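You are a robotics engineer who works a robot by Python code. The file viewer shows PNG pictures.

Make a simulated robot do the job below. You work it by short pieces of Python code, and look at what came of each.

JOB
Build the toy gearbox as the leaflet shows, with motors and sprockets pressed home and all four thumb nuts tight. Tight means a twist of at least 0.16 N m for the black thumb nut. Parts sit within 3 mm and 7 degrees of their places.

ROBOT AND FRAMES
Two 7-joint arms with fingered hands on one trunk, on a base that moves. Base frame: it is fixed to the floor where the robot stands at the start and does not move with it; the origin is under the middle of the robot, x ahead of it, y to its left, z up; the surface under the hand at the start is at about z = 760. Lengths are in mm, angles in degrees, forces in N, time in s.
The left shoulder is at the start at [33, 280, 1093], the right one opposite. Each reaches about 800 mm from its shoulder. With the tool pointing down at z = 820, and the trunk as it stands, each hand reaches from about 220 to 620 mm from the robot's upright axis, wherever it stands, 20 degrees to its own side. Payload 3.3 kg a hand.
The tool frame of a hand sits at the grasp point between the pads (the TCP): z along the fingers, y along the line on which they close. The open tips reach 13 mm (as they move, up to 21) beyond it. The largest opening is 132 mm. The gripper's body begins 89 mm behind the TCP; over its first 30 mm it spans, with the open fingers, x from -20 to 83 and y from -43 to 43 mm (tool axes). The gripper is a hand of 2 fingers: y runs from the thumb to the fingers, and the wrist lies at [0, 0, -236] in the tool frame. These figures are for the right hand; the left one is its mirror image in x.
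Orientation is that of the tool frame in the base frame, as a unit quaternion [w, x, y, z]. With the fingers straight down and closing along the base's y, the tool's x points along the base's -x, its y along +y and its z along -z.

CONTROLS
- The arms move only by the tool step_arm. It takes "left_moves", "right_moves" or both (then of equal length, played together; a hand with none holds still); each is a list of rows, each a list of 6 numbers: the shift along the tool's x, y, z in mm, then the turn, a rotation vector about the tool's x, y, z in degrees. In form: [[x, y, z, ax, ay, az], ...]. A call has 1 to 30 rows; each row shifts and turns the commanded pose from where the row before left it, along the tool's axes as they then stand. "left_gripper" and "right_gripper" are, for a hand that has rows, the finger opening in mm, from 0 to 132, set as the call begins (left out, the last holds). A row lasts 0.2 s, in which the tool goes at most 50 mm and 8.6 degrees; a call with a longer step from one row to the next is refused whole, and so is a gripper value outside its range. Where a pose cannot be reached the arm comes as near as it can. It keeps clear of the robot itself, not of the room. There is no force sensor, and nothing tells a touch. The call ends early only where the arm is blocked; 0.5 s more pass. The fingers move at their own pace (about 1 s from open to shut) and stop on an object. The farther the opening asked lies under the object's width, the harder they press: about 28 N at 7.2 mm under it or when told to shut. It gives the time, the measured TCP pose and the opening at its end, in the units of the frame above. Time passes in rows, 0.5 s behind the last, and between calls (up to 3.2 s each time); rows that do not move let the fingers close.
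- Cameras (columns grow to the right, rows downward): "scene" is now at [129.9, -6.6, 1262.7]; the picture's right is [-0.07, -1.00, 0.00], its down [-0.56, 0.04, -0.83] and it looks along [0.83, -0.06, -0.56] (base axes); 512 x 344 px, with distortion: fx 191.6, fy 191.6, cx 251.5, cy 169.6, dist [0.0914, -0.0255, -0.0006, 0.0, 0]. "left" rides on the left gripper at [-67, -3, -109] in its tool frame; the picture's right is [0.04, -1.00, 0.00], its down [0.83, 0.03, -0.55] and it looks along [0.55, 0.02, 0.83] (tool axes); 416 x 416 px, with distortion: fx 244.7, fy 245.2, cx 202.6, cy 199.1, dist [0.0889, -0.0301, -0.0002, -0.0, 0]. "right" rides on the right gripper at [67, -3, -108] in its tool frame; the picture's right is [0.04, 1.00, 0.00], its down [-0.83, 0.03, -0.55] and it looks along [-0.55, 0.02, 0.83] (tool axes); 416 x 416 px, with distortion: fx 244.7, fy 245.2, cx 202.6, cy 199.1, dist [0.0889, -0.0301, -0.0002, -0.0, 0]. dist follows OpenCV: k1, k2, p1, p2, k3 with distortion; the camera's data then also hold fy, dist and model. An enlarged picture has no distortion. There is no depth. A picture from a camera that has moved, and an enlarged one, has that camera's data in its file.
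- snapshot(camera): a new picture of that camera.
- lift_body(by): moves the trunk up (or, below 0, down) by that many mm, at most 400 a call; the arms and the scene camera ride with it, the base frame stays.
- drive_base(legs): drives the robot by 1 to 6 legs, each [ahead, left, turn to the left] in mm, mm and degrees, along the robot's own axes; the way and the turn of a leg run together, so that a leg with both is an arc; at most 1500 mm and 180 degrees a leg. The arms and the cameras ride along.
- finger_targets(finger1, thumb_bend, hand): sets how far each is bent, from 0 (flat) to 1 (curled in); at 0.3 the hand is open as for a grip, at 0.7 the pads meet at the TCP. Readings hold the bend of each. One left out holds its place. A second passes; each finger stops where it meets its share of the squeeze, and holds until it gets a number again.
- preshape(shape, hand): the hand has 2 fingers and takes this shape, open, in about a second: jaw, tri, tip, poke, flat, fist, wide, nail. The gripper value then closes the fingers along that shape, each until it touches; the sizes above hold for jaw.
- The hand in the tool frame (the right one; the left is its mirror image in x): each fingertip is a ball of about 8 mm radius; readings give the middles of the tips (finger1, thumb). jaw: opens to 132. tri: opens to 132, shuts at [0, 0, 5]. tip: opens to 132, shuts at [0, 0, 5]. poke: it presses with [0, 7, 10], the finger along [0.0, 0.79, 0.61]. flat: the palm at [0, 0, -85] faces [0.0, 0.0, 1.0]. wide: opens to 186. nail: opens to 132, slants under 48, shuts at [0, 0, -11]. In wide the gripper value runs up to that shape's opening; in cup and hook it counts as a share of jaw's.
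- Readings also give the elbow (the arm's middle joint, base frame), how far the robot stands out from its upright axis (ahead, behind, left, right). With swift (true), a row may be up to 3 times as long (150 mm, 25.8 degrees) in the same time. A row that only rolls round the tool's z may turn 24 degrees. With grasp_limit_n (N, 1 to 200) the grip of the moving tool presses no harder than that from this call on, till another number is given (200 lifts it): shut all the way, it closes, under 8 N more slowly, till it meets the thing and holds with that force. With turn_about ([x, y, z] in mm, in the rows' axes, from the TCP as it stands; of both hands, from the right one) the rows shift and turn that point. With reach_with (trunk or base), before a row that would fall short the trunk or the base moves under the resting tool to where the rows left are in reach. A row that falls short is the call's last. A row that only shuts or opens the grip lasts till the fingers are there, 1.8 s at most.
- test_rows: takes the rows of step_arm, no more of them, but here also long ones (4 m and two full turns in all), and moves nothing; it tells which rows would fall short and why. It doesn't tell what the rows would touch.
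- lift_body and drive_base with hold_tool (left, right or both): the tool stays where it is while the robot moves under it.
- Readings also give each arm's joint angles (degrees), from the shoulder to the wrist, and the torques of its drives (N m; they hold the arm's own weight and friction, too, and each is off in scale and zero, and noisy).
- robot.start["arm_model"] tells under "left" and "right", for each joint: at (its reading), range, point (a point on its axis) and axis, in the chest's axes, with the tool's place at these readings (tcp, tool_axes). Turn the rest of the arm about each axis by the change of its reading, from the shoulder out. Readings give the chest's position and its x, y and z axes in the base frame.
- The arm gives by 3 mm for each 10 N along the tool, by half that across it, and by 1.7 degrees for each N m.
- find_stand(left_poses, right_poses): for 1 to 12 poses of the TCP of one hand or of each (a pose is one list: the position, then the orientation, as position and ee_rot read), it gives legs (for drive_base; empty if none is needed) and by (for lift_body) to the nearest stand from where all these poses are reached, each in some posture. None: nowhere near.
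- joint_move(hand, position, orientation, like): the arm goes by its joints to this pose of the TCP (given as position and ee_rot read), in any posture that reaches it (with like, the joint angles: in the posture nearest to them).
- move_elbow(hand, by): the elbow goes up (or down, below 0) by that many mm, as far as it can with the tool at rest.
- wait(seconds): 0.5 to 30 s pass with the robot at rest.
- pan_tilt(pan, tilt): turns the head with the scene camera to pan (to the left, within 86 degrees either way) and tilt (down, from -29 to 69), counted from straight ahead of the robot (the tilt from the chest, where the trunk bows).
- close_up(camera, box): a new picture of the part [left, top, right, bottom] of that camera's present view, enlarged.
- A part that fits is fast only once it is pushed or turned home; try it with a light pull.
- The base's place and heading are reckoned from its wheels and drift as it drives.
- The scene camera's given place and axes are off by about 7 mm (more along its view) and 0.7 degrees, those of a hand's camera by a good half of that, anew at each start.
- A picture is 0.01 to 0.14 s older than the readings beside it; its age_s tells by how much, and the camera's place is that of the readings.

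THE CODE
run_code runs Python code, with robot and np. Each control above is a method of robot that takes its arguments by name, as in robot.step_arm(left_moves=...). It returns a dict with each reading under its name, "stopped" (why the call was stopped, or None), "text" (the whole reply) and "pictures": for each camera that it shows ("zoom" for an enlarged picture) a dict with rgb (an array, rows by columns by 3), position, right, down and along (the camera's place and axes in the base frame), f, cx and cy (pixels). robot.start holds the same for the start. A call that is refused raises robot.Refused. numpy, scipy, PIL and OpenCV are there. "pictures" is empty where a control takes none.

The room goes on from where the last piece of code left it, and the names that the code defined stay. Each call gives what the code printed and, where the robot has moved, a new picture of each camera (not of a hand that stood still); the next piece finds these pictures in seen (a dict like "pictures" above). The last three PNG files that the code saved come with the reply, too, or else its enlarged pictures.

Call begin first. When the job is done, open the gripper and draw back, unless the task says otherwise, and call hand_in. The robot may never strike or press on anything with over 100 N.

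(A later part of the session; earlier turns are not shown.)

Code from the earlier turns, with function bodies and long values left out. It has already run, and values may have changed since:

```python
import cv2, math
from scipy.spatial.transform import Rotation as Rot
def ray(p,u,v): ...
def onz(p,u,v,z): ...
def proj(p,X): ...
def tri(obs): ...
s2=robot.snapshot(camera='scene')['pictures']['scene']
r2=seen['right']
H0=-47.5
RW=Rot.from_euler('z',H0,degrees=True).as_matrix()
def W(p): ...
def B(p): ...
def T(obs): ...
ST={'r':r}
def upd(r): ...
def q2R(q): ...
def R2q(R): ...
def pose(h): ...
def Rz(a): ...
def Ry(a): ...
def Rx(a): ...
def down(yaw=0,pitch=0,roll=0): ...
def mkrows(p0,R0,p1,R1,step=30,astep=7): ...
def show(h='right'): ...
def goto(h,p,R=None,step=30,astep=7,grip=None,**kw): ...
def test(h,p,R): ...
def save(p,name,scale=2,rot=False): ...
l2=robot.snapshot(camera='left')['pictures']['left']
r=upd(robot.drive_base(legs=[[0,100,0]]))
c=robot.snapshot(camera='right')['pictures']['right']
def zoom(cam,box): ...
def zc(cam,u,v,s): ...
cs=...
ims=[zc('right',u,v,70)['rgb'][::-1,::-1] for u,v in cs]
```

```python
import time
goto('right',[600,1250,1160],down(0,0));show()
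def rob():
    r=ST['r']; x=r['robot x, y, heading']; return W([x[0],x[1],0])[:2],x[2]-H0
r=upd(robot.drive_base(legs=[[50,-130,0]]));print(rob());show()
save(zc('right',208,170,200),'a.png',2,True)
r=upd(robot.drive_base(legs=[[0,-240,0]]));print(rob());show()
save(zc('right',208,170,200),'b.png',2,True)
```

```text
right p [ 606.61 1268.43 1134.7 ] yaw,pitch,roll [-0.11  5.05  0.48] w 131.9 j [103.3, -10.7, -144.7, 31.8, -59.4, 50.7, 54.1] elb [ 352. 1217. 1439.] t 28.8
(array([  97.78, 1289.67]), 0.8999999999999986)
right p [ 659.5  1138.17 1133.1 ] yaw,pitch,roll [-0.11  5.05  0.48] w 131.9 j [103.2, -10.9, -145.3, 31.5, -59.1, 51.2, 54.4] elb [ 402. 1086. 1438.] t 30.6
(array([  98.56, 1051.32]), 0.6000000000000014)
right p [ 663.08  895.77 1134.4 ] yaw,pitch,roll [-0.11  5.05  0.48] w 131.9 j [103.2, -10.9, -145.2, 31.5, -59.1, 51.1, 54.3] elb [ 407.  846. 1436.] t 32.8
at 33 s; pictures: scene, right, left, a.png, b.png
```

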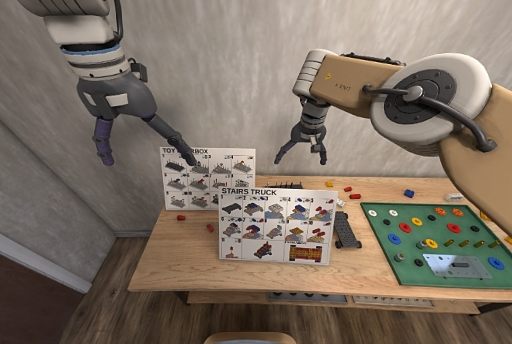

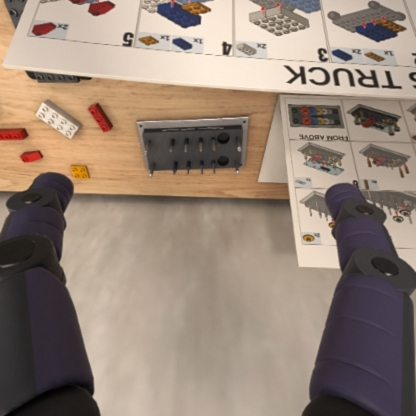

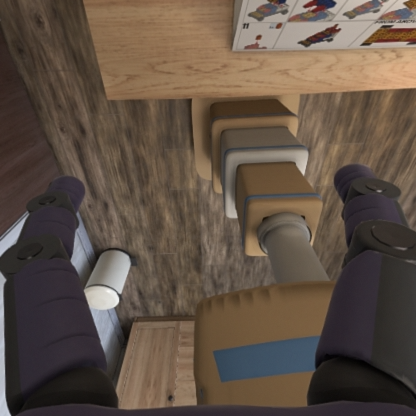

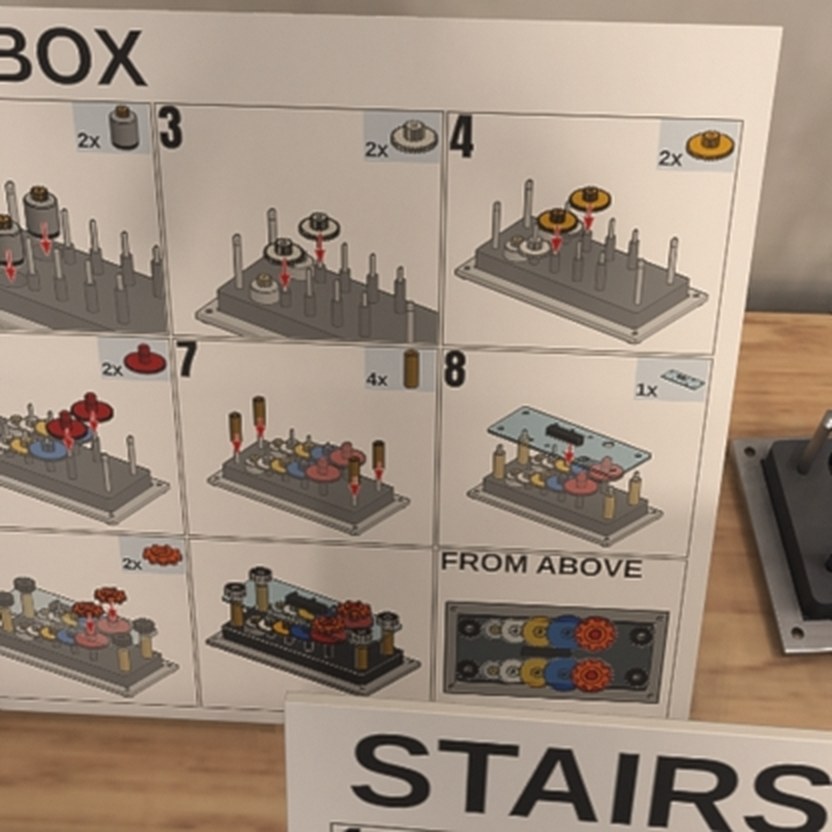

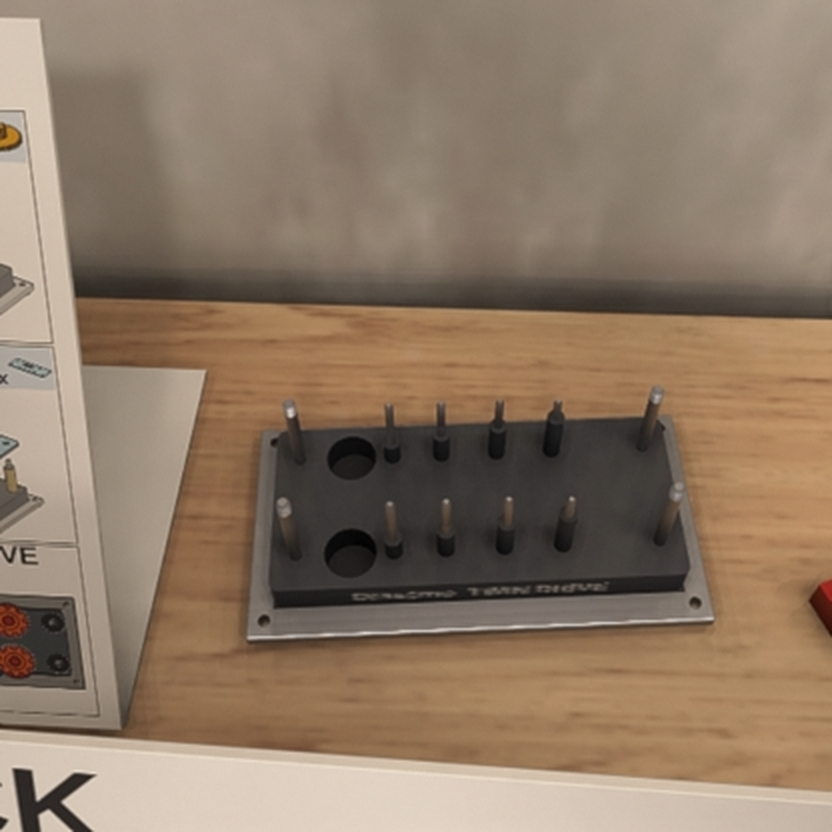

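```python
c=seen['right']
zb=zc('right',208,170,200)
def zz(p,u,v,sc=2,rot=True):
    n=p['rgb'].shape
    u=(u+0.5)/sc-0.5;v=(v+0.5)/sc-0.5
    if rot: u=n[1]-1-u;v=n[0]-1-v
    return (p,u,v)
for n,(u,v,z) in dict(pFL=(247,639,765),pFR=(714,622,765),pBL=(262,432,765),m1=(350,553,785),m2=(351,457,785),postFL=(295,557,785),postFR=(661,542,785),postBL=(299,461,785),postBR=(644,448,785),tableback=(400,308,757)).items():
    print(n,W(onz(*zz(zb,u,v),z)))
for n,(u,v,z) in dict(truckTR=(3,65,1010),gearTR=(299,267,1010)).items(): print(n,W(onz(c,u,v,z)))
def P7(p,R): return [float(x) for x in B(p)]+R2q(RW@R)
for h,yaw in (('right',0),('right',90),('left',180),('left',90),('left',-90)):
    ps=[P7([830,960,800],down(yaw)),P7([830,800,800],down(yaw)),P7([830,880,880],down(yaw))]
    try:
        rr_=robot.find_stand(**{h+'_poses':ps}); print(h,yaw,rr_['text'])
    except Exception as e: print(e)
```

```text
pFL [756.55 988.06 765.  ]
pFR [773.27 771.53 765.  ]
pBL [867.19 997.46 765.  ]
m1 [791.69 942.19 785.  ]
m2 [842.64 946.49 785.  ]
postFL [788.68 967.63 785.  ]
postFR [803.   796.63 785.  ]
postBL [839.37 972.11 785.  ]
postBR [853.51 800.38 785.  ]
tableback [959.4 930.4 757. ]
truckTR [ 637.22  735.94 1010.  ]
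gearTR [ 890.54 1048.69 1010.  ]
right 0 legs: [[75.0, 0.0, 0.0], [0.0, 0.0, 60.0]]
by: -200.0
right 90 legs: [[75.0, 0.0, 0.0], [0.0, 0.0, 60.0]]
by: -200.0
left 180 legs: [[75.0, -150.0, 0.0], [0.0, 0.0, -60.0]]
by: -300.0
left 90 legs: [[75.0, -150.0, 0.0], [0.0, 0.0, -60.0]]
by: -300.0
left -90 legs: [[75.0, -150.0, 0.0], [0.0, 0.0, -60.0]]
by: -300.0
at 33 s; pictures: scene, 049_zoom.png
```

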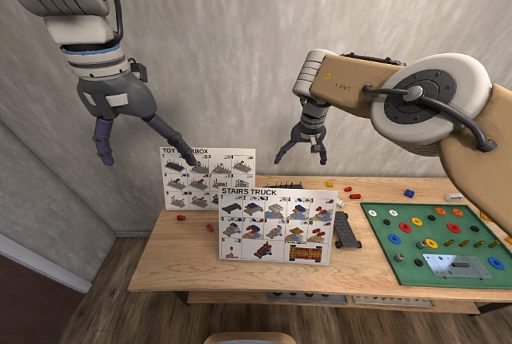

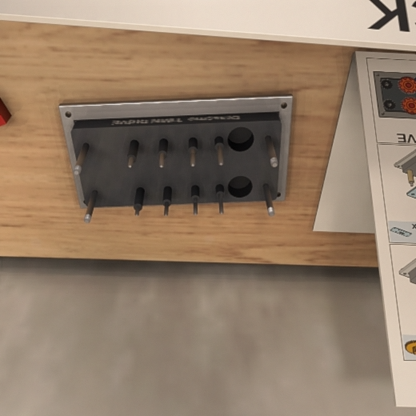

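```python
AM=robot.start['arm_model']
def fk(h,q):
    m=AM[h]; R=np.eye(3); t=np.zeros(3); pts=[];axs=[]
    for i in range(7):
        p=R@np.array(m['point'][i])+t; a=R@np.array(m['axis'][i]); a/=np.linalg.norm(a)
        pts.append(p);axs.append(a)
        Ri=Rot.from_rotvec(a*np.radians(q[i]-m['at'][i])).as_matrix()
        R=Ri@R; t=Ri@(t-p)+p
    return R@np.array(m['tcp'])+t, R@np.array(m['tool_axes']).T, np.array(pts),np.array(axs)
def chest():
    r=ST['r']; return W(r['chest position']), RW.T@np.array(r['chest axes']).T
cp,cR=chest(); p,R,pts,ax=fk('right',ST['r']['right_joint angles']); print(cp+cR@p,pose('right')[0])
from scipy.optimize import least_squares
def ik(h,p,R,cp,cR,q0=None,elbz=None):
    m=AM[h]; rg=np.array(m['range']); q0=np.array(m['at'] if q0 is None else q0,float); q0=np.clip(q0,rg[:,0]+.5,rg[:,1]-.5)
    pc=cR.T@(np.array(p)-cp); Rc=cR.T@R; mid=rg.mean(1); hw=(rg[:,1]-rg[:,0])/2
    def f(q):
        a,b,pts,_=fk(h,q)
        e=[a-pc,3*Rot.from_matrix(b.T@Rc).as_rotvec(degrees=True),0.5*((q-mid)/hw)**5]
        if elbz is not None: e.append([0.02*((cp+cR@pts[3])[2]-elbz)])
        return np.concatenate(e)
    s=least_squares(f,q0,bounds=(rg[:,0],rg[:,1]))
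    a,b,pts,_=fk(h,s.x)
    return s.x,np.linalg.norm(s.fun[:6]),cp+pts@cR.T
for hd in (60,90):
  for vr in (500,600,700):
    for zs in (1100,1200,1300):
        cp=np.array([125,vr,zs])+Rz(hd)@[12,0,0]
        out=[]
        for p in ([840,972,800],[853,800,860],[790,968,860]):
            q,e,pts=ik('right',p,down(90),cp,Rz(hd))
            out.append(f"e{e:.0f} q{q.round().astype(int)} el{pts[3].round().astype(int)}")
        print(hd,vr,zs,*out[:2])
```

```text
[ 657.81  897.05 1138.09] [ 663.08  895.77 1134.4 ]
60 500 1100 e121 q[  88   10 -147   14  -28   37   15] el[ 557  616 1066] e56 q[ 100   20 -147   21  -54   47  -10] el[ 594  583 1125]
60 500 1200 e134 q[  78   10 -147   12  -21   30   19] el[ 551  607 1118] e56 q[  87   20 -147   16  -41   45   -2] el[ 592  583 1163]
60 500 1300 e161 q[  69   10 -147   12  -15   22   21] el[ 542  594 1175] e68 q[  74   19 -147   13  -27   40    7] el[ 583  572 1204]
60 600 1100 e77 q[  90   15 -147   16  -39   44    4] el[ 576  702 1080] e28 q[ 103   27 -147   24  -67   48  -25] el[ 617  654 1138]
60 600 1200 e86 q[  79   15 -147   13  -28   38   11] el[ 570  694 1123] e24 q[  89   26 -147   19  -52   49  -15] el[ 615  658 1173]
60 600 1300 e109 q[  68   14 -147   12  -18   29   17] el[ 559  679 1174] e33 q[  74   25 -147   14  -34   46   -2] el[ 604  649 1206]
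60 700 1100 e40 q[  93   21 -147   20  -52   48   -9] el[ 597  781 1094] e6 q[ 106   36 -147   26  -78   47  -40] el[ 640  714 1145]
60 700 1200 e46 q[  80   20 -147   15  -37   45    1] el[ 591  776 1130] e0 q[  90   35 -147   22  -61   51  -29] el[ 639  721 1179]
60 700 1300 e65 q[  68   19 -147   12  -22   37   10] el[ 578  759 1173] e6 q[  73   33 -147   14  -39   52  -13] el[ 625  716 1206]
90 500 1100 e52 q[  91   44 -147   14  -49   48   -3] el[ 598  747 1081] e11 q[ 111   58 -147   20  -83   39  -40] el[ 645  691 1138]
90 500 1200 e55 q[  73   43 -147   10  -26   50   16] el[ 593  735 1114] e2 q[  86   56 -147   15  -61   55  -24] el[ 639  700 1165]
90 500 1300 e75 q[  60   41 -147   10  -10   39   31] el[ 585  716 1168] e2 q[  57   53 -147    5  -14   65   18] el[ 627  674 1179]
90 600 1100 e19 q[  95   51 -147   18  -64   49  -20] el[ 622  824 1094] e37 q[ 119   72 -147   26  -84   31  -48] el[ 677  732 1132]
90 600 1200 e17 q[  71   48 -147    9  -35   59    4] el[ 611  816 1113] e0 q[ 100   85 -116   46  -79   12  -38] el[ 693  679 1197]
90 600 1300 e34 q[  56   46 -147   10   -8   49   29] el[ 605  791 1163] e0 q[ 57  76 -98  37 -57  25 -31] el[ 681  708 1245]
90 700 1100 e0 q[ 107   68 -134   33  -79   27  -35] el[ 668  855 1119] e62 q[  79   78 -147    2  -84   76  -72] el[ 687  798 1063]
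90 700 1200 e0 q[  77   64 -121   25  -63   34  -28] el[ 656  871 1153] e0 q[ 16 110 -72  76 -39  30 -15] el[ 688  715 1276]
90 700 1300 e1 q[  50   54 -146   12    0   56   29] el[ 630  854 1164] e0 q[  1  95 -67  65 -27  28 -11] el[ 697  739 1301]
at 33 s; pictures: none, as the robot has not moved
```

```python
def rotv(a,t):
    c,s=math.cos(t),math.sin(t);x,y,z=a;C=1-c
    return np.array([[c+x*x*C,x*y*C-z*s,x*z*C+y*s],[y*x*C+z*s,c+y*y*C,y*z*C-x*s],[z*x*C-y*s,z*y*C+x*s,c+z*z*C]])
AMn={h:dict(P=np.array(AM[h]['point']),A=np.array(AM[h]['axis'])/np.linalg.norm(AM[h]['axis'],axis=1)[:,None],at=np.array(AM[h]['at']),rg=np.array(AM[h]['range']),tcp=np.array(AM[h]['tcp']),TA=np.array(AM[h]['tool_axes']).T) for h in AM}
def fk(h,q):
    m=AMn[h]; R=np.eye(3); t=np.zeros(3); pts=np.zeros((7,3));axs=np.zeros((7,3))
    for i in range(7):
        p=R@m['P'][i]+t; a=R@m['A'][i]; pts[i]=p;axs[i]=a
        Ri=rotv(a,math.radians(q[i]-m['at'][i])); R=Ri@R; t=Ri@(t-p)+p
    return R@m['tcp']+t, R@m['TA'],pts,axs
def ik2(h,p,R,cp,cR,q0,it=60):
    m=AMn[h]; rg=m['rg']; mid=rg.mean(1); hw=(rg[:,1]-rg[:,0])/2
    pc=cR.T@(np.array(p)-cp); Rc=cR.T@R; q=np.array(q0,float)
    for k in range(it):
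        a,b,pts,ax=fk(h,q)
        e=np.r_[pc-a,200*cv2.Rodrigues(Rc@b.T)[0].ravel()]
        J=np.vstack([np.cross(ax,a-pts).T,200*ax.T])*np.pi/180
        x=(q-mid)/hw
        w=0.3 if k<it-10 else 0.02
        A=np.vstack([J,np.diag(w*20*5*x**4/hw),0.3*np.eye(7)]); bb=np.r_[e,-w*20*x**5,np.zeros(7)]
        dq=np.linalg.lstsq(A,bb,rcond=None)[0]; dq*=min(1,20/max(1e-9,abs(dq).max()))
        q=np.clip(q+dq,rg[:,0],rg[:,1])
    a,b,pts,ax=fk(h,q); e=np.r_[pc-a,200*cv2.Rodrigues(Rc@b.T)[0].ravel()]
    return q,np.linalg.norm(e),cp+pts@cR.T
def marg(h,q):
    rg=AMn[h]['rg']; return np.minimum(q-rg[:,0],rg[:,1]-q)[:6].min()
t0=time.time()
for hd,ur in ((70,100),(90,125)):
  for vr in (700,780,860,940):
    for zs in (1150,1250,1330):
        cp=np.array([ur,vr,zs])+Rz(hd)@[12,0,0]
        out=[]
        for p in ([840,972,800],[853,800,860]):
            best=None
            for q0 in ([80,60,-120,40,-60,40,-30],[10,90,-60,60,-30,30,0],[-30,60,-20,50,0,40,0]):
                q,e,pts=ik2('right',p,down(90),cp,Rz(hd),q0,40)
                sc=marg('right',q)-3*e
                if best is None or sc>best[0]: best=(sc,q,e,pts)
            sc,q,e,pts=best
            out.append(f"e{e:.0f} q{q.round().astype(int).tolist()} el{pts[3].round().astype(int).tolist()}")
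        print(hd,vr,zs,*out)
print(time.time()-t0)
```

```text
70 700 1150 e22 q[64, 32, 14, 22, -1, -87, -143] el[601, 793, 1067] e0 q[-56, 131, -12, 58, -23, 51, 3] el[642, 712, 1232]
70 700 1250 e137 q[70, 31, -147, 4, -3, 64, 34] el[580, 805, 1142] e0 q[49, 51, 24, 18, -58, -79, -107] el[644, 689, 1158]
70 700 1330 e116 q[59, 28, -147, 2, -1, 54, 35] el[563, 790, 1176] e14 q[62, 45, -147, 11, -18, 58, 2] el[619, 730, 1208]
70 780 1150 e0 q[60, 42, 20, 21, -38, -89, -117] el[628, 827, 1069] e0 q[-42, 126, -29, 69, -17, 47, -1] el[644, 745, 1255]
70 780 1250 e99 q[69, 39, -147, 11, -6, 61, 24] el[606, 852, 1145] e0 q[82, 69, -115, 37, -67, 23, -47] el[663, 736, 1222]
70 780 1330 e74 q[55, 34, -147, 2, -2, 56, 28] el[578, 840, 1168] e0 q[62, 58, -122, 22, -46, 41, -34] el[643, 771, 1236]
70 860 1150 e0 q[91, 55, -127, 30, -71, 31, -40] el[648, 888, 1138] e0 q[-19, 110, -25, 64, -56, 36, -36] el[652, 744, 1227]
70 860 1250 e0 q[70, 47, -138, 19, -43, 48, -20] el[626, 906, 1160] e0 q[78, 82, -109, 45, -66, 20, -53] el[662, 752, 1228]
70 860 1330 e27 q[50, 40, -147, 3, -2, 56, 19] el[594, 883, 1163] e0 q[54, 71, -107, 32, -47, 33, -44] el[655, 788, 1253]
70 940 1150 e0 q[-53, 120, -12, 68, -27, 38, -6] el[657, 902, 1214] e0 q[-1, 112, -55, 65, -45, 41, -39] el[641, 791, 1237]
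70 940 1250 e0 q[67, 64, -108, 34, -58, 25, -41] el[655, 912, 1185] e0 q[-36, 104, -43, 61, -13, 40, -18] el[659, 816, 1281]
70 940 1330 e0 q[49, 49, -138, 13, -13, 51, -1] el[616, 931, 1181] e0 q[41, 79, -105, 37, -34, 38, -40] el[653, 821, 1263]
90 700 1150 e0 q[92, 68, -124, 31, -72, 28, -32] el[666, 859, 1139] e0 q[6, 119, -69, 81, -30, 37, -8] el[672, 726, 1272]
90 700 1250 e0 q[65, 58, -128, 20, -45, 45, -14] el[642, 876, 1164] e0 q[3, 104, -70, 73, -27, 30, -9] el[694, 734, 1297]
90 700 1330 e12 q[44, 51, -142, 10, 0, 52, 30] el[622, 849, 1176] e0 q[3, 89, -67, 58, -30, 27, -15] el[696, 741, 1299]
90 780 1150 e0 q[-37, 117, -42, 75, -10, 37, 14] el[673, 894, 1232] e0 q[45, 121, -86, 78, -58, 28, -34] el[670, 721, 1239]
90 780 1250 e0 q[57, 80, -101, 49, -51, 22, -23] el[688, 868, 1205] e0 q[-2, 108, -91, 77, 4, 31, 2] el[691, 809, 1312]
90 780 1330 e0 q[41, 62, -109, 24, -32, 39, -12] el[651, 905, 1206] e0 q[-8, 93, -86, 64, 4, 29, 2] el[697, 808, 1317]
90 860 1150 e0 q[5, 112, -68, 81, -30, 29, -7] el[686, 892, 1234] e0 q[8, 122, -113, 82, 14, 40, -3] el[666, 857, 1280]
90 860 1250 e0 q[4, 94, -66, 67, -30, 24, -12] el[697, 899, 1245] e0 q[-33, 100, -100, 67, 48, 24, 22] el[697, 895, 1271]
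90 860 1330 e0 q[28, 77, -102, 48, -19, 29, -7] el[683, 926, 1248] e0 q[-19, 87, -103, 55, 35, 27, 18] el[694, 868, 1291]
90 940 1150 e0 q[0, 116, -89, 86, -1, 31, 0] el[679, 969, 1253] e0 q[31, 124, -129, 74, 3, 45, -19] el[658, 876, 1267]
90 940 1250 e0 q[-7, 99, -84, 73, 1, 26, 1] el[697, 972, 1266] e0 q[87, 124, -126, 51, -60, 24, -67] el[659, 822, 1241]
90 940 1330 e0 q[-8, 81, -78, 54, -5, 28, -4] el[689, 965, 1260] e0 q[-49, 69, -87, 25, 55, 30, 34] el[667, 871, 1242]
4.300531625747681
at 33 s; pictures: none, as the robot has not moved
```

```python
def goto(h,p,R=None,step=30,astep=7,grip=None,**kw):
    p0,R0=pose(h)
    if R is None: R=R0
    rows=mkrows(p0,R0,np.array(p,float),R,step,astep)
    for i in range(0,len(rows),30):
        a={h+'_moves':rows[i:i+30]}
        if grip is not None: a[h+'_gripper']=grip
        r=upd(robot.step_arm(**a,**kw))
        if r['stopped']: break
    if np.linalg.norm(pose(h)[0]-p)>4: print('SHORT', [l for l in r['text'].split('\n') if not l.startswith(('left_','right_','chest','head','stands','trunk','clock','robot x'))])
    return r
goto('right',[500,800,1200],down(0));show()
r=upd(robot.drive_base(legs=[[-150,-200,0]]));print(rob());show()
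r=upd(robot.pan_tilt(pan=0,tilt=55))
s3=robot.snapshot(camera='scene')['pictures']['scene']; r3=robot.snapshot(camera='right')['pictures']['right']
save(s3,'a.png');save(r3,'b.png')
```

```text
right p [ 496.92  799.55 1200.9 ] yaw,pitch,roll [ 0.11 -0.    0.  ] w 131.9 j [126.5, 30.0, -119.8, 104.3, -72.5, 27.5, 71.1] elb [ 349.  649. 1541.] t 35.4
(array([-46.07, 846.12]), 0.6000000000000014)
right p [ 347.21  595.47 1201.9 ] yaw,pitch,roll [-0.15 -0.    0.  ] w 131.9 j [126.6, 30.1, -119.7, 104.4, -72.6, 27.4, 71.2] elb [ 200.  444. 1540.] t 37.8
at 39 s; pictures: scene, right, left, a.png, b.png
```

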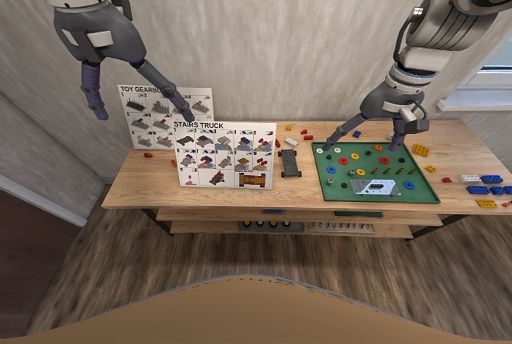

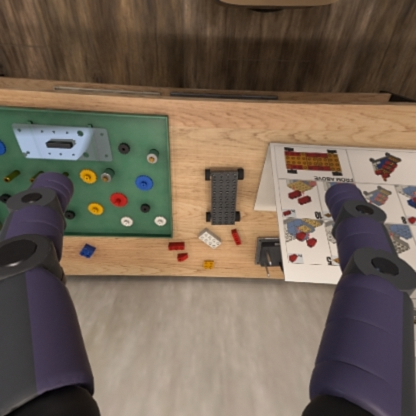

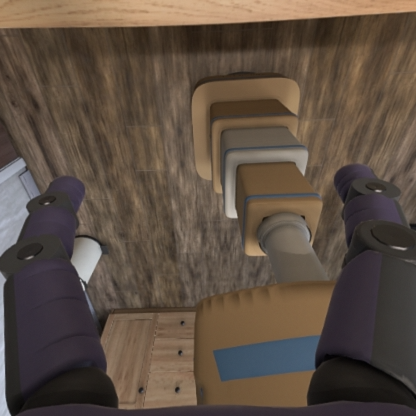

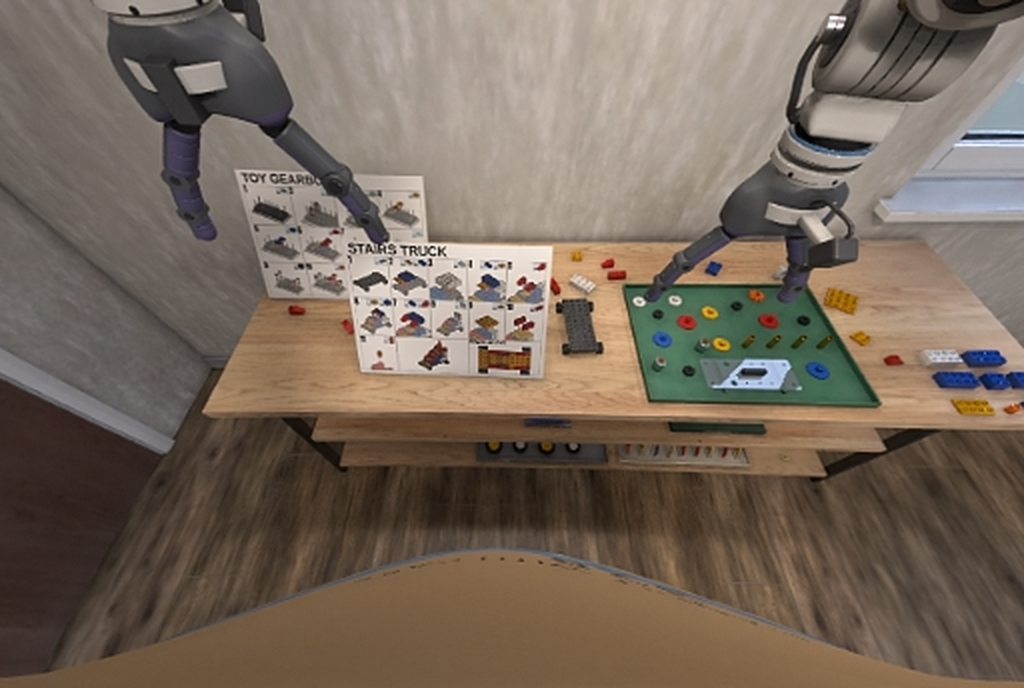

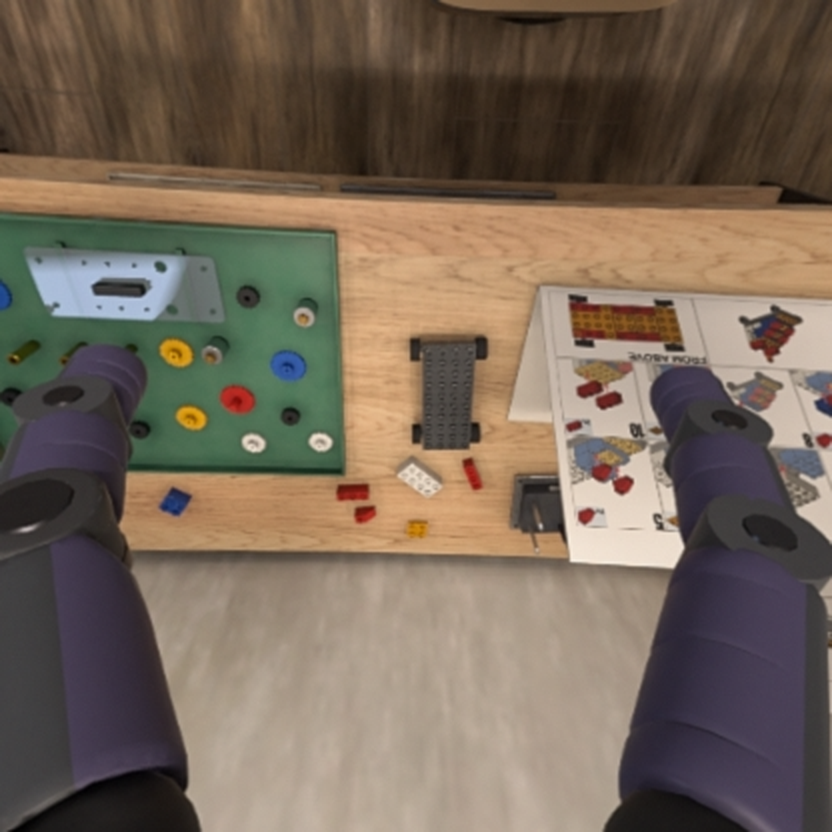

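```python
print(T([(s3,156,219.5),(r3,391,93)]))
print(W(onz(s3,103,206,757)),W(onz(s3,500,214,757)),W(onz(s3,410,240,0)),W(onz(s3,171,236,0)))
upd(robot.pan_tilt(pan=-85,tilt=25))
save(robot.snapshot(camera='scene')['pictures']['scene'],'a.png')
r=upd(robot.drive_base(legs=[[0,0,90-rob()[1]]]));print(rob());show()
upd(robot.pan_tilt(pan=-70,tilt=50))
print(ST['r']['text'])
```

```text
(array([ 545.82, 1550.56,   35.94]), [65.76, 65.76])
[ 392.91 1474.32  757.  ] [ 380.84 -134.47  757.  ] [ 484.78 -325.65    0.  ] [ 480.68 1473.59    0.  ]
(array([-44.27, 846.91]), 91.4)
right p [ 202.66 1242.93 1199.9 ] yaw,pitch,roll [90.32 -0.    0.  ] w 131.9 j [126.5, 29.9, -119.7, 104.3, -72.6, 27.5, 71.2] elb [ 354. 1096. 1542.] t 45.0
clock: 46.3
left_position: [735.5, 990.6, 1308.8]
left_ee_rot: [-0.001, -0.372, 0.928, -0.001]
left_grip_width: 132.0
left_shape: jaw
left_bend: [0.3, 0.3]
left_fingertips: [[-0.1, 73.9, 4.6], [-0.4, -74.5, 4.8]]
left_joint angles: [136.6, 18.3, -108.8, 96.0, -83.7, 43.1, -107.3]
left_joint torques: [13.27, -0.13, 3.58, -4.46, 0.04, 0.11, -0.04]
left_elbow: [516.3, 1010.9, 1597.8]
right_position: [1053.6, 689.7, 1201.6]
right_ee_rot: [0.0, -0.365, 0.931, 0.001]
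right_grip_width: 131.9
right_shape: jaw
right_bend: [0.3, 0.3]
right_fingertips: [[-0.2, 74.6, 4.9], [0.1, -73.5, 4.9]]
right_joint angles: [126.5, 30.0, -119.7, 104.3, -72.6, 27.5, 71.2]
right_joint torques: [12.2, -1.76, 4.28, -0.91, -0.1, -0.17, 0.08]
right_elbow: [1047.3, 479.9, 1541.6]
trunk travel left (down, up): [-676.0, 85.0]
robot x, y, heading: [594.5, 604.8, 43.9]
stands out: [458.0, 299.0, 410.0, 476.0]
chest position: [599.2, 608.8, 1395.4]
chest axes: [[0.7245, 0.6892, -0.0048], [-0.6892, 0.7245, 0.0004], [0.0038, 0.003, 1.0]]
head pan, tilt: [-70.0, 50.0]
at 46 s; pictures: scene, right, left, a.png
```

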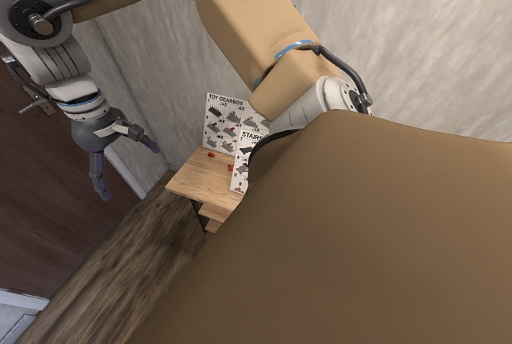

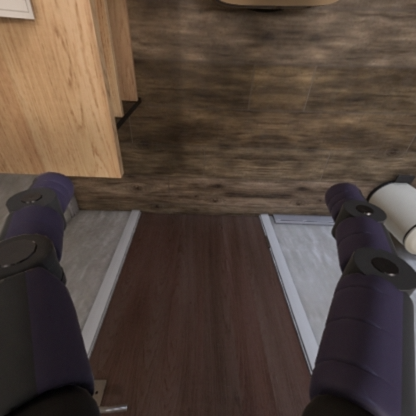

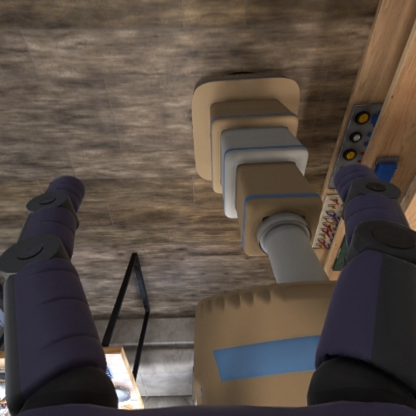

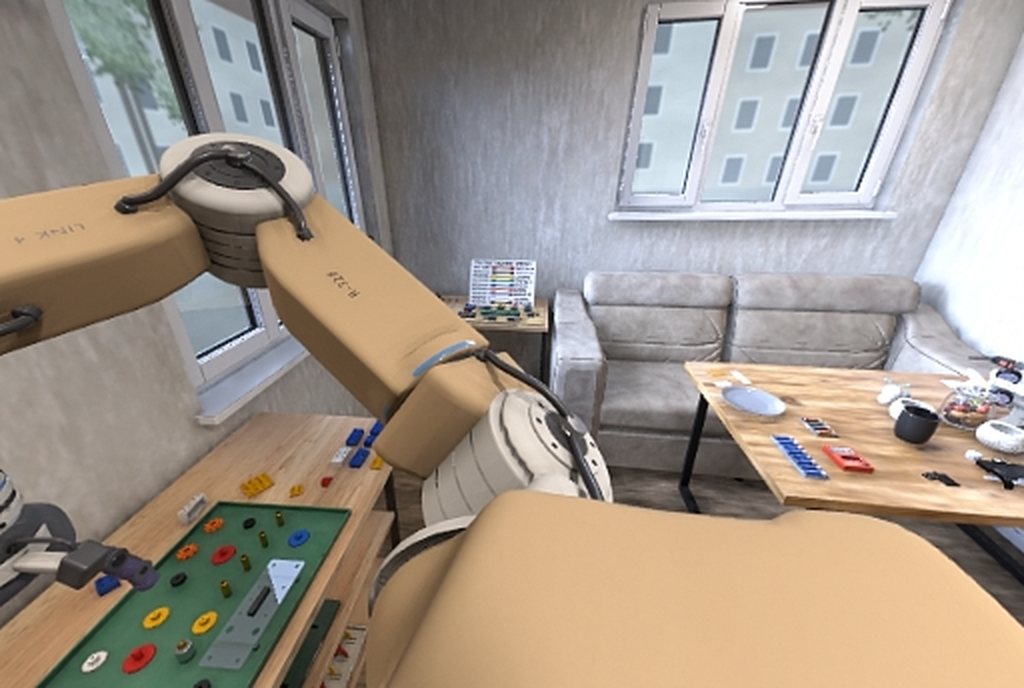

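```python
l4=seen['left'];r4=seen['right']
print('leg foot',W(onz(l4,135,255,0)),W(onz(l4,148,310,0)),'corner',W(onz(l4,123,347,750)))
print('shelf low',W(onz(l4,383,0,150)),W(onz(l4,383,0,200)),W(onz(r4,141,99,0)),'top corner',W(onz(r4,122,177,757)),W(onz(r4,78,0,757)))
print('base',W(onz(l4,300,90,200)),W(onz(l4,192,95,200)),W(onz(l4,198,180,200)))
```

```text
leg foot [-813.35 -193.7     0.  ] [-810.7  -936.49    0.  ] corner [-675.43  -74.03  750.  ]
shelf low [ 469.54 1346.52  150.  ] [ 441.84 1343.8   200.  ] [ 500.67 1459.81    0.  ] top corner [ 396.28 1482.23  757.  ] [ 419.54 1145.2   757.  ]
base [ 201.84 1049.33  200.  ] [-287.07 1044.23  200.  ] [-274.33  599.43  200.  ]
at 46 s; pictures: none, as the robot has not moved
```

```python
def drive_to(u,v,hd=90):
    (u0,v0),h0=rob(); d=Rz(-h0)@[u-u0,v-v0,0]
    dh=hd-h0
    if abs(dh)>0.05:
        d=Rz(-dh/2)@d
    r=upd(robot.drive_base(legs=[[float(d[0]),float(d[1]),float(dh)]])); print('rob',rob()); return r
drive_to(135,850);show()
print(test('right',[800,880,1150],down(90)))
cp,cR=chest()
q,e,pts=ik2('right',[800,880,1150],down(90),cp,cR,[10,100,-80,70,0,30,0]);print(q,e,pts)
```

```text
rob (array([133.21, 850.98]), 89.7)
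right p [ 395.97 1239.27 1199.3 ] yaw,pitch,roll [88.83  0.01  0.36] w 131.9 j [126.5, 29.4, -119.4, 104.2, -72.6, 27.6, 71.7] elb [ 537. 1090. 1543.] t 47.7
right hand would fall short: row 6, 7, 8, 9, 10, 11, 12, 13 (row 6: joint 3, 5 at its end (1 is at the shoulder); short by 33.0 mm and 0.0 degrees; another posture of the arm reaches the last pose; with reach_with the robot looks for a place from which the rows are in reach)
right fingertips at the last pose, as now bent (base frame): [[1137.0, 62.0, 1147.0], [1237.0, -48.0, 1148.0]]
[ 20.43 138.16 -80.44 106.47 -31.28  30.39  -9.64] 0.0006956360146357322 [[ 357.11  869.44 1393.18]
 [ 423.21  869.04 1392.77]
 [ 481.72  846.05 1453.39]
 [ 639.02  803.14 1579.01]
 [ 764.78  885.97 1447.32]
 [ 800.04  880.05 1386.36]
 [ 800.09  879.99 1331.32]]
at 48 s; pictures: scene, right, left
```

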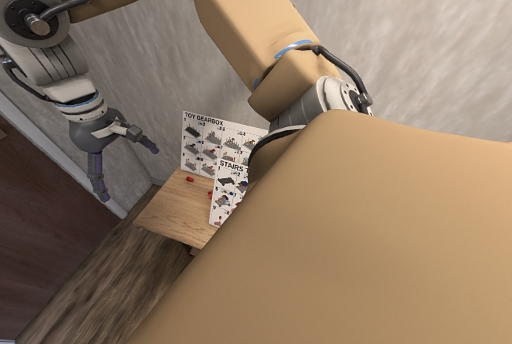

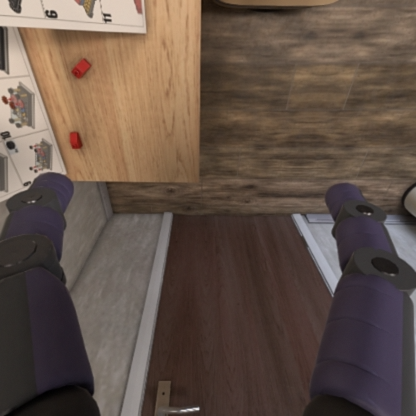

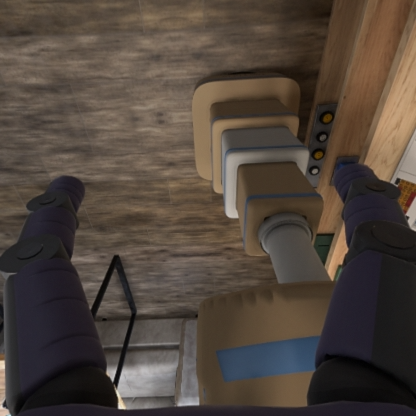

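```python
q1,e,pts=ik2('right',[760,880,1130],down(90),cp,cR,[10,110,-80,90,0,30,0]);print(q1,e)
q0=np.array(ST['r']['right_joint angles'])
for t in np.linspace(0,1,7):
    a,b,pts,_=fk('right',q0+(q1-q0)*t); print((cp+cR@a).round(),(cp+cR@pts[3]).round(),(cR@b)[:,2])
```

```text
[ 24.68 139.26 -81.67 117.1  -32.43  21.56  -6.41] 0.002213099592214814
[ 395. 1235. 1202.] [ 547. 1090. 1539.] [-0.01  0.   -1.  ]
[ 397. 1196. 1130.] [ 623. 1074. 1453.] [-0.32 -0.14 -0.94]
[ 426. 1153. 1076.] [ 679. 1011. 1389.] [-0.54 -0.13 -0.83]
[ 486. 1099. 1036.] [ 710.  921. 1372.] [-0.61 -0.02 -0.79]
[ 573. 1027. 1022.] [ 713.  835. 1408.] [-0.52  0.08 -0.85]
[ 671.  945. 1050.] [ 688.  785. 1486.] [-0.3   0.09 -0.95]
[ 760.  880. 1130.] [ 635.  787. 1577.] [ 0. -0. -1.]
at 48 s; pictures: none, as the robot has not moved
```

```python
drive_to(133,120);show()
cp,cR=chest()
tgt=[720,200,1080]
q1,e,pts=ik2('right',tgt,down(90),cp,cR,[10,110,-80,90,0,30,0]);print(q1,e)
try:
    r=upd(robot.joint_move(hand='right',position=[float(x) for x in B(tgt)],orientation=R2q(RW@down(90)),like=[float(x) for x in q1]));show()
except Exception as ex: print(ex)
```

```text
rob (array([146.29, 107.1 ]), 91.9)
right p [ 389.43  505.51 1199.8 ] yaw,pitch,roll [90.83 -0.11  0.04] w 131.9 j [126.4, 29.9, -119.8, 104.0, -72.5, 27.5, 71.0] elb [ 541.  360. 1545.] t 51.8
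[ 18.61 129.71 -76.87 123.87 -28.69   8.45   6.45] 0.0003457814310893974
right p [ 720.91  200.28 1079.6 ] yaw,pitch,roll [89.95 -0.21  0.08] w 131.9 j [19.2, 130.1, -76.5, 124.6, -29.7, 8.2, 6.8] elb [ 664.   99. 1556.] t 56.0
at 56 s; pictures: scene, right, left
```

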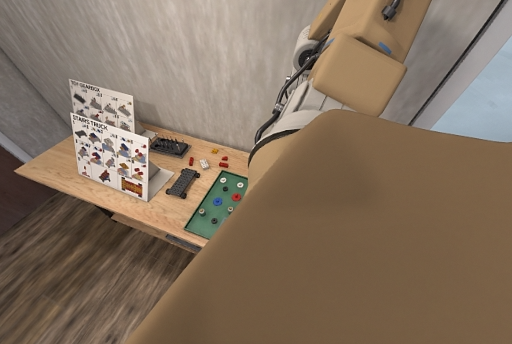

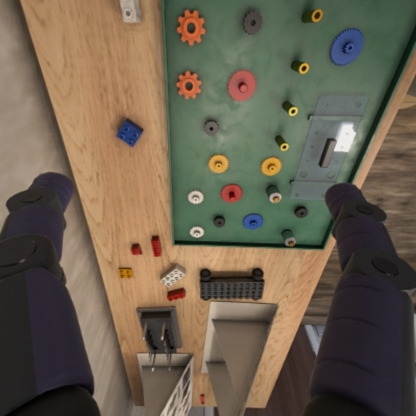

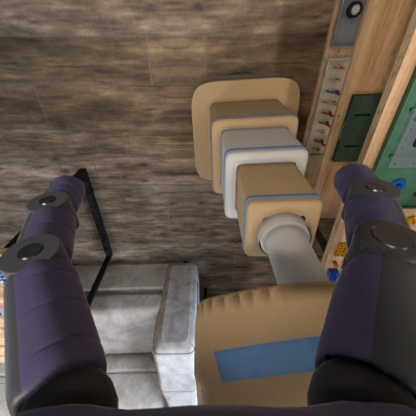

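```python
r=upd(robot.lift_body(by=-140));show();print(r['chest position'],rob(),r['left_position'])
goto('right',[660,270,960],down(90));show()
z=zc('right',208,150,200); print({a:b for a,b in z.items() if a!='rgb'})
c=robot.snapshot(camera='right')['pictures']['right'];print({a:b for a,b in c.items() if a!='rgb'})
def big(cam,box,n=2):
    l,t,r_,b=box; w=(r_-l)/n; h=(b-t)/n
    return [[zoom(cam,[l+j*w,t+i*h,l+(j+1)*w,t+(i+1)*h]) for j in range(n)] for i in range(n)]
g=big('right',[80,0,400,320]); save(np.vstack([np.hstack([x['rgb'] for x in row]) for row in g]),'a.png',1.4)
```

```text
right p [719.38 201.13 940.3 ] yaw,pitch,roll [89.95 -0.21  0.08] w 131.9 j [20.2, 130.3, -77.2, 124.6, -29.5, 8.2, 6.4] elb [ 665.   95. 1418.] t 58.2
[182.7, -30.5, 1254.5] (array([146.27, 107.53]), 91.9) [313.7, 351.1, 1170.0]
right p [661.77 270.74 957.5 ] yaw,pitch,roll [89.95  0.11 -0.04] w 131.9 j [13.7, 127.0, -52.3, 133.1, -40.8, 5.6, 25.7] elb [ 670.  128. 1415.] t 60.0
{'position': array([ 597.9, -353.6, 1065.1]), 'right': array([-0.71,  0.71,  0.  ]), 'down': array([0.59, 0.59, 0.56]), 'along': array([ 0.39,  0.39, -0.83]), 'f': 517.5, 'cx': 196.9, 'cy': 307.4, 'age_s': 0.043}
{'position': array([ 597.9, -353.6, 1065.1]), 'right': array([-0.71,  0.71,  0.  ]), 'down': array([0.59, 0.59, 0.56]), 'along': array([ 0.39,  0.39, -0.83]), 'f': 244.7, 'cx': 202.6, 'cy': 199.1, 'fy': 245.2, 'dist': array([ 0.09, -0.03, -0.  , -0.  ,  0.  ]), 'model': 'radial', 'age_s': 0.043}
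at 60 s; pictures: scene, right, left, a.png
```

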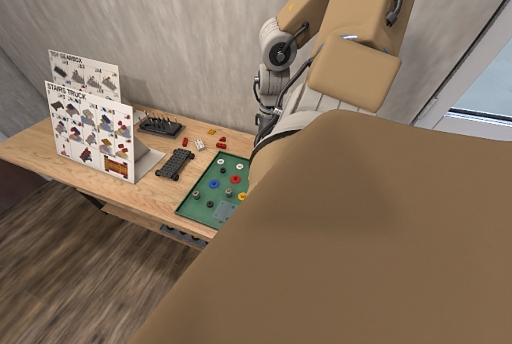

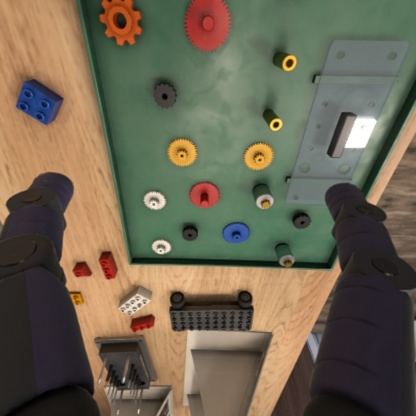

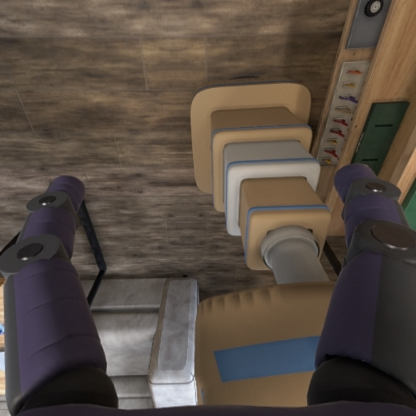

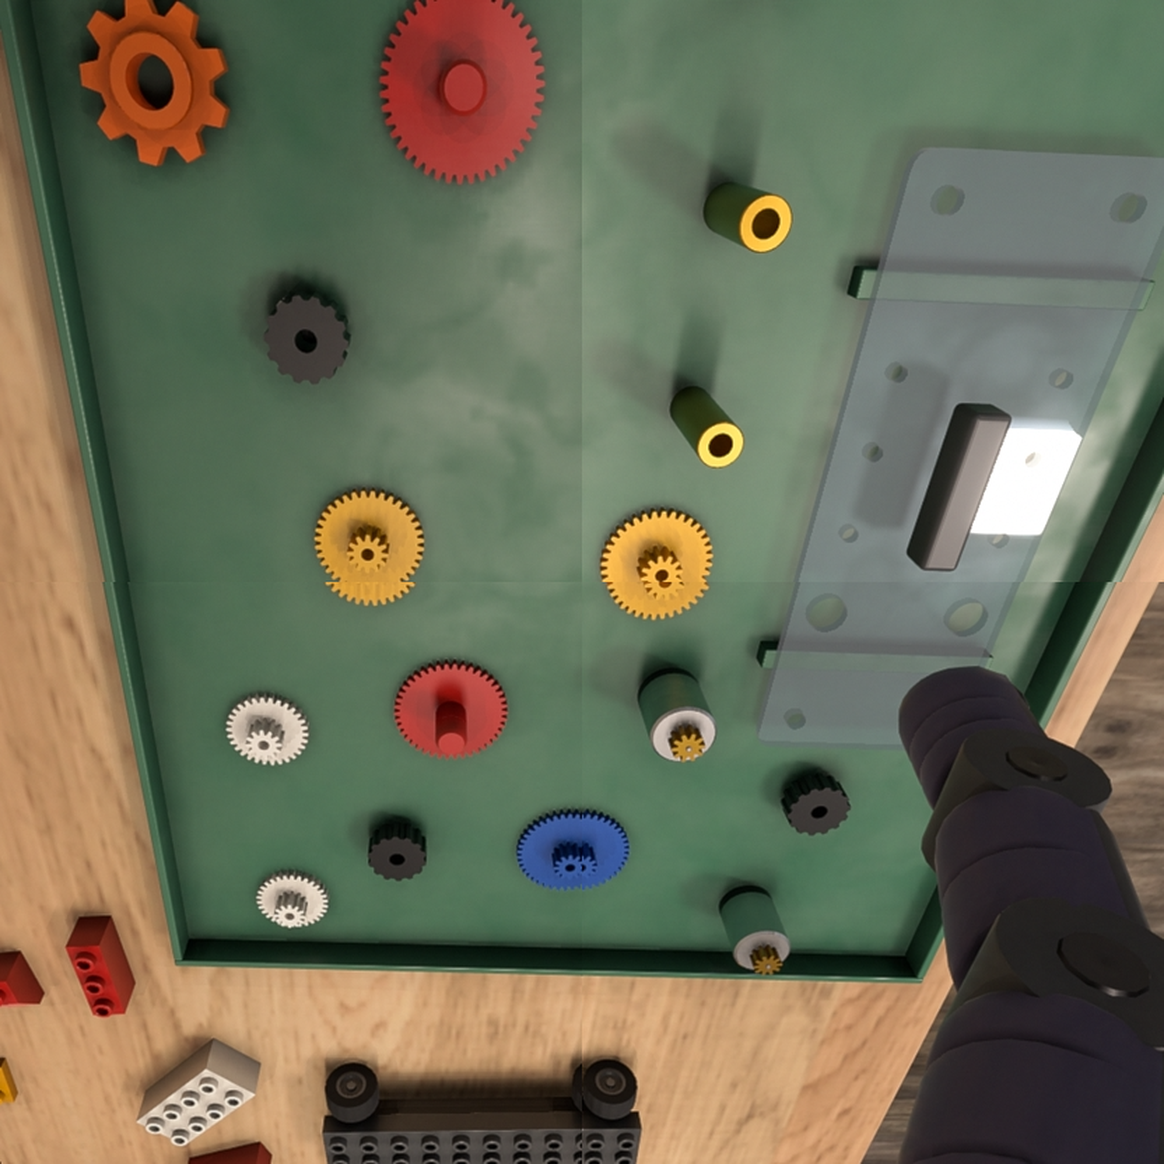

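```python
def grab(box=None,cam='right'):
    p=zoom(cam,box) if box is not None else robot.snapshot(camera=cam)['pictures'][cam]
    p=dict(p); p['tp'],p['tR']=pose(cam); return p
CAL=[]
ctr=np.array([630,420,760.])
def look(ctr,R,dist):
    # TCP such that the camera axis hits ctr at that distance
    al=R@np.array([-0.55,0.02,0.83]); return ctr-al*dist-R@np.array([67,-3,-108.])
plan=[(90,0,0,260),(90,-20,0,230),(90,15,0,280),(50,0,0,250),(20,0,0,260),(50,-15,10,240),(130,0,0,250),(160,-10,0,260),(120,-15,-12,240),(90,-10,18,240),(90,-10,-18,240),(90,0,0,220)]
for y,pi,ro,d in plan:
    R=down(y,pi,ro);p=look(ctr,R,d); print(p.round(),end=' ')
    goto('right',p,R); show()
    CAL.append([grab([80,40,210,170]),grab([200,40,330,170]),grab([80,160,210,290]),grab([200,160,330,290])])
```

```text
[632. 344. 868.] right p [631.59 344.52 870.5 ] yaw,pitch,roll [89.95  0.11 -0.04] w 132.0 j [-10.8, 90.3, -9.8, 118.4, -70.7, -9.9, 28.4] elb [ 714.  171. 1247.] t 61.9
[632. 392. 858.] right p [631.01 388.59 858.2 ] yaw,pitch,roll [ 90.17 -18.07   0.89] w 132.0 j [-67.2, 126.2, 25.2, 91.7, -57.9, 22.4, 32.5] elb [ 648.  324. 1288.] t 65.4
[633. 304. 858.] right p [632.58 305.49 858.9 ] yaw,pitch,roll [90.17 14.95  0.08] w 132.0 j [-54.7, 54.3, 50.9, 130.7, -79.5, -23.9, 8.1] elb [ 676.   32. 1146.] t 66.9
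[586. 365. 860.] right p [585.75 363.33 859.2 ] yaw,pitch,roll [49.68  0.34 -0.01] w 132.0 j [-55.0, 108.2, 20.7, 122.5, -53.4, -10.0, 83.0] elb [ 697.  246. 1288.] t 68.8
[559. 392. 868.] right p [559.38 391.83 868.4 ] yaw,pitch,roll [19.95 -0.36 -0.44] w 132.0 j [-57.4, 120.3, 21.1, 120.8, -47.3, -5.0, 121.0] elb [ 668.  294. 1315.] t 70.3
[618. 378. 863.] right p [618.52 379.55 863.4 ] yaw,pitch,roll [ 50.2  -14.41  10.29] w 132.0 j [-49.9, 108.3, 9.7, 98.3, -44.0, 23.1, 63.8] elb [ 695.  237. 1291.] t 71.8
[677. 367. 860.] right p [676.65 367.65 858.5 ] yaw,pitch,roll [129.96  -0.26   0.23] w 132.0 j [-39.5, 116.6, -11.6, 107.7, -33.0, 5.2, -10.5] elb [ 687.  249. 1331.] t 74.7
[683. 403. 879.] right p [682.86 402.25 878.6 ] yaw,pitch,roll [160.37  -9.96   0.28] w 132.0 j [-49.5, 131.3, -4.6, 106.0, -34.1, 6.0, -28.6] elb [ 640.  311. 1354.] t 76.0
[635. 377. 863.] right p [634.8  377.93 864.3 ] yaw,pitch,roll [119.79 -15.12 -12.3 ] w 132.0 j [-61.4, 136.7, 11.5, 116.0, -48.4, -6.6, 28.2] elb [ 614.  348. 1330.] t 78.3
[660. 371. 856.] right p [661.01 371.   856.3 ] yaw,pitch,roll [90.   -9.84 18.18] w 132.0 j [-59.2, 114.1, 8.7, 84.3, -40.8, 36.6, 19.3] elb [ 685.  266. 1292.] t 80.3
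[604. 371. 857.] right p [604.03 370.99 856.5 ] yaw,pitch,roll [ 89.85  -9.77 -18.03] w 132.0 j [-66.0, 140.8, 16.8, 117.1, -50.8, -4.8, 64.4] elb [ 595.  368. 1320.] t 82.1
[631. 366. 835.] right p [630.19 366.68 833.7 ] yaw,pitch,roll [90.06 -0.21  0.08] w 132.0 j [-52.2, 113.5, 4.3, 112.7, -37.8, -4.0, 34.8] elb [ 687.  259. 1302.] t 83.2
at 83 s; pictures: scene, right, 139_zoom.png, 140_zoom.png, 141_zoom.png
```

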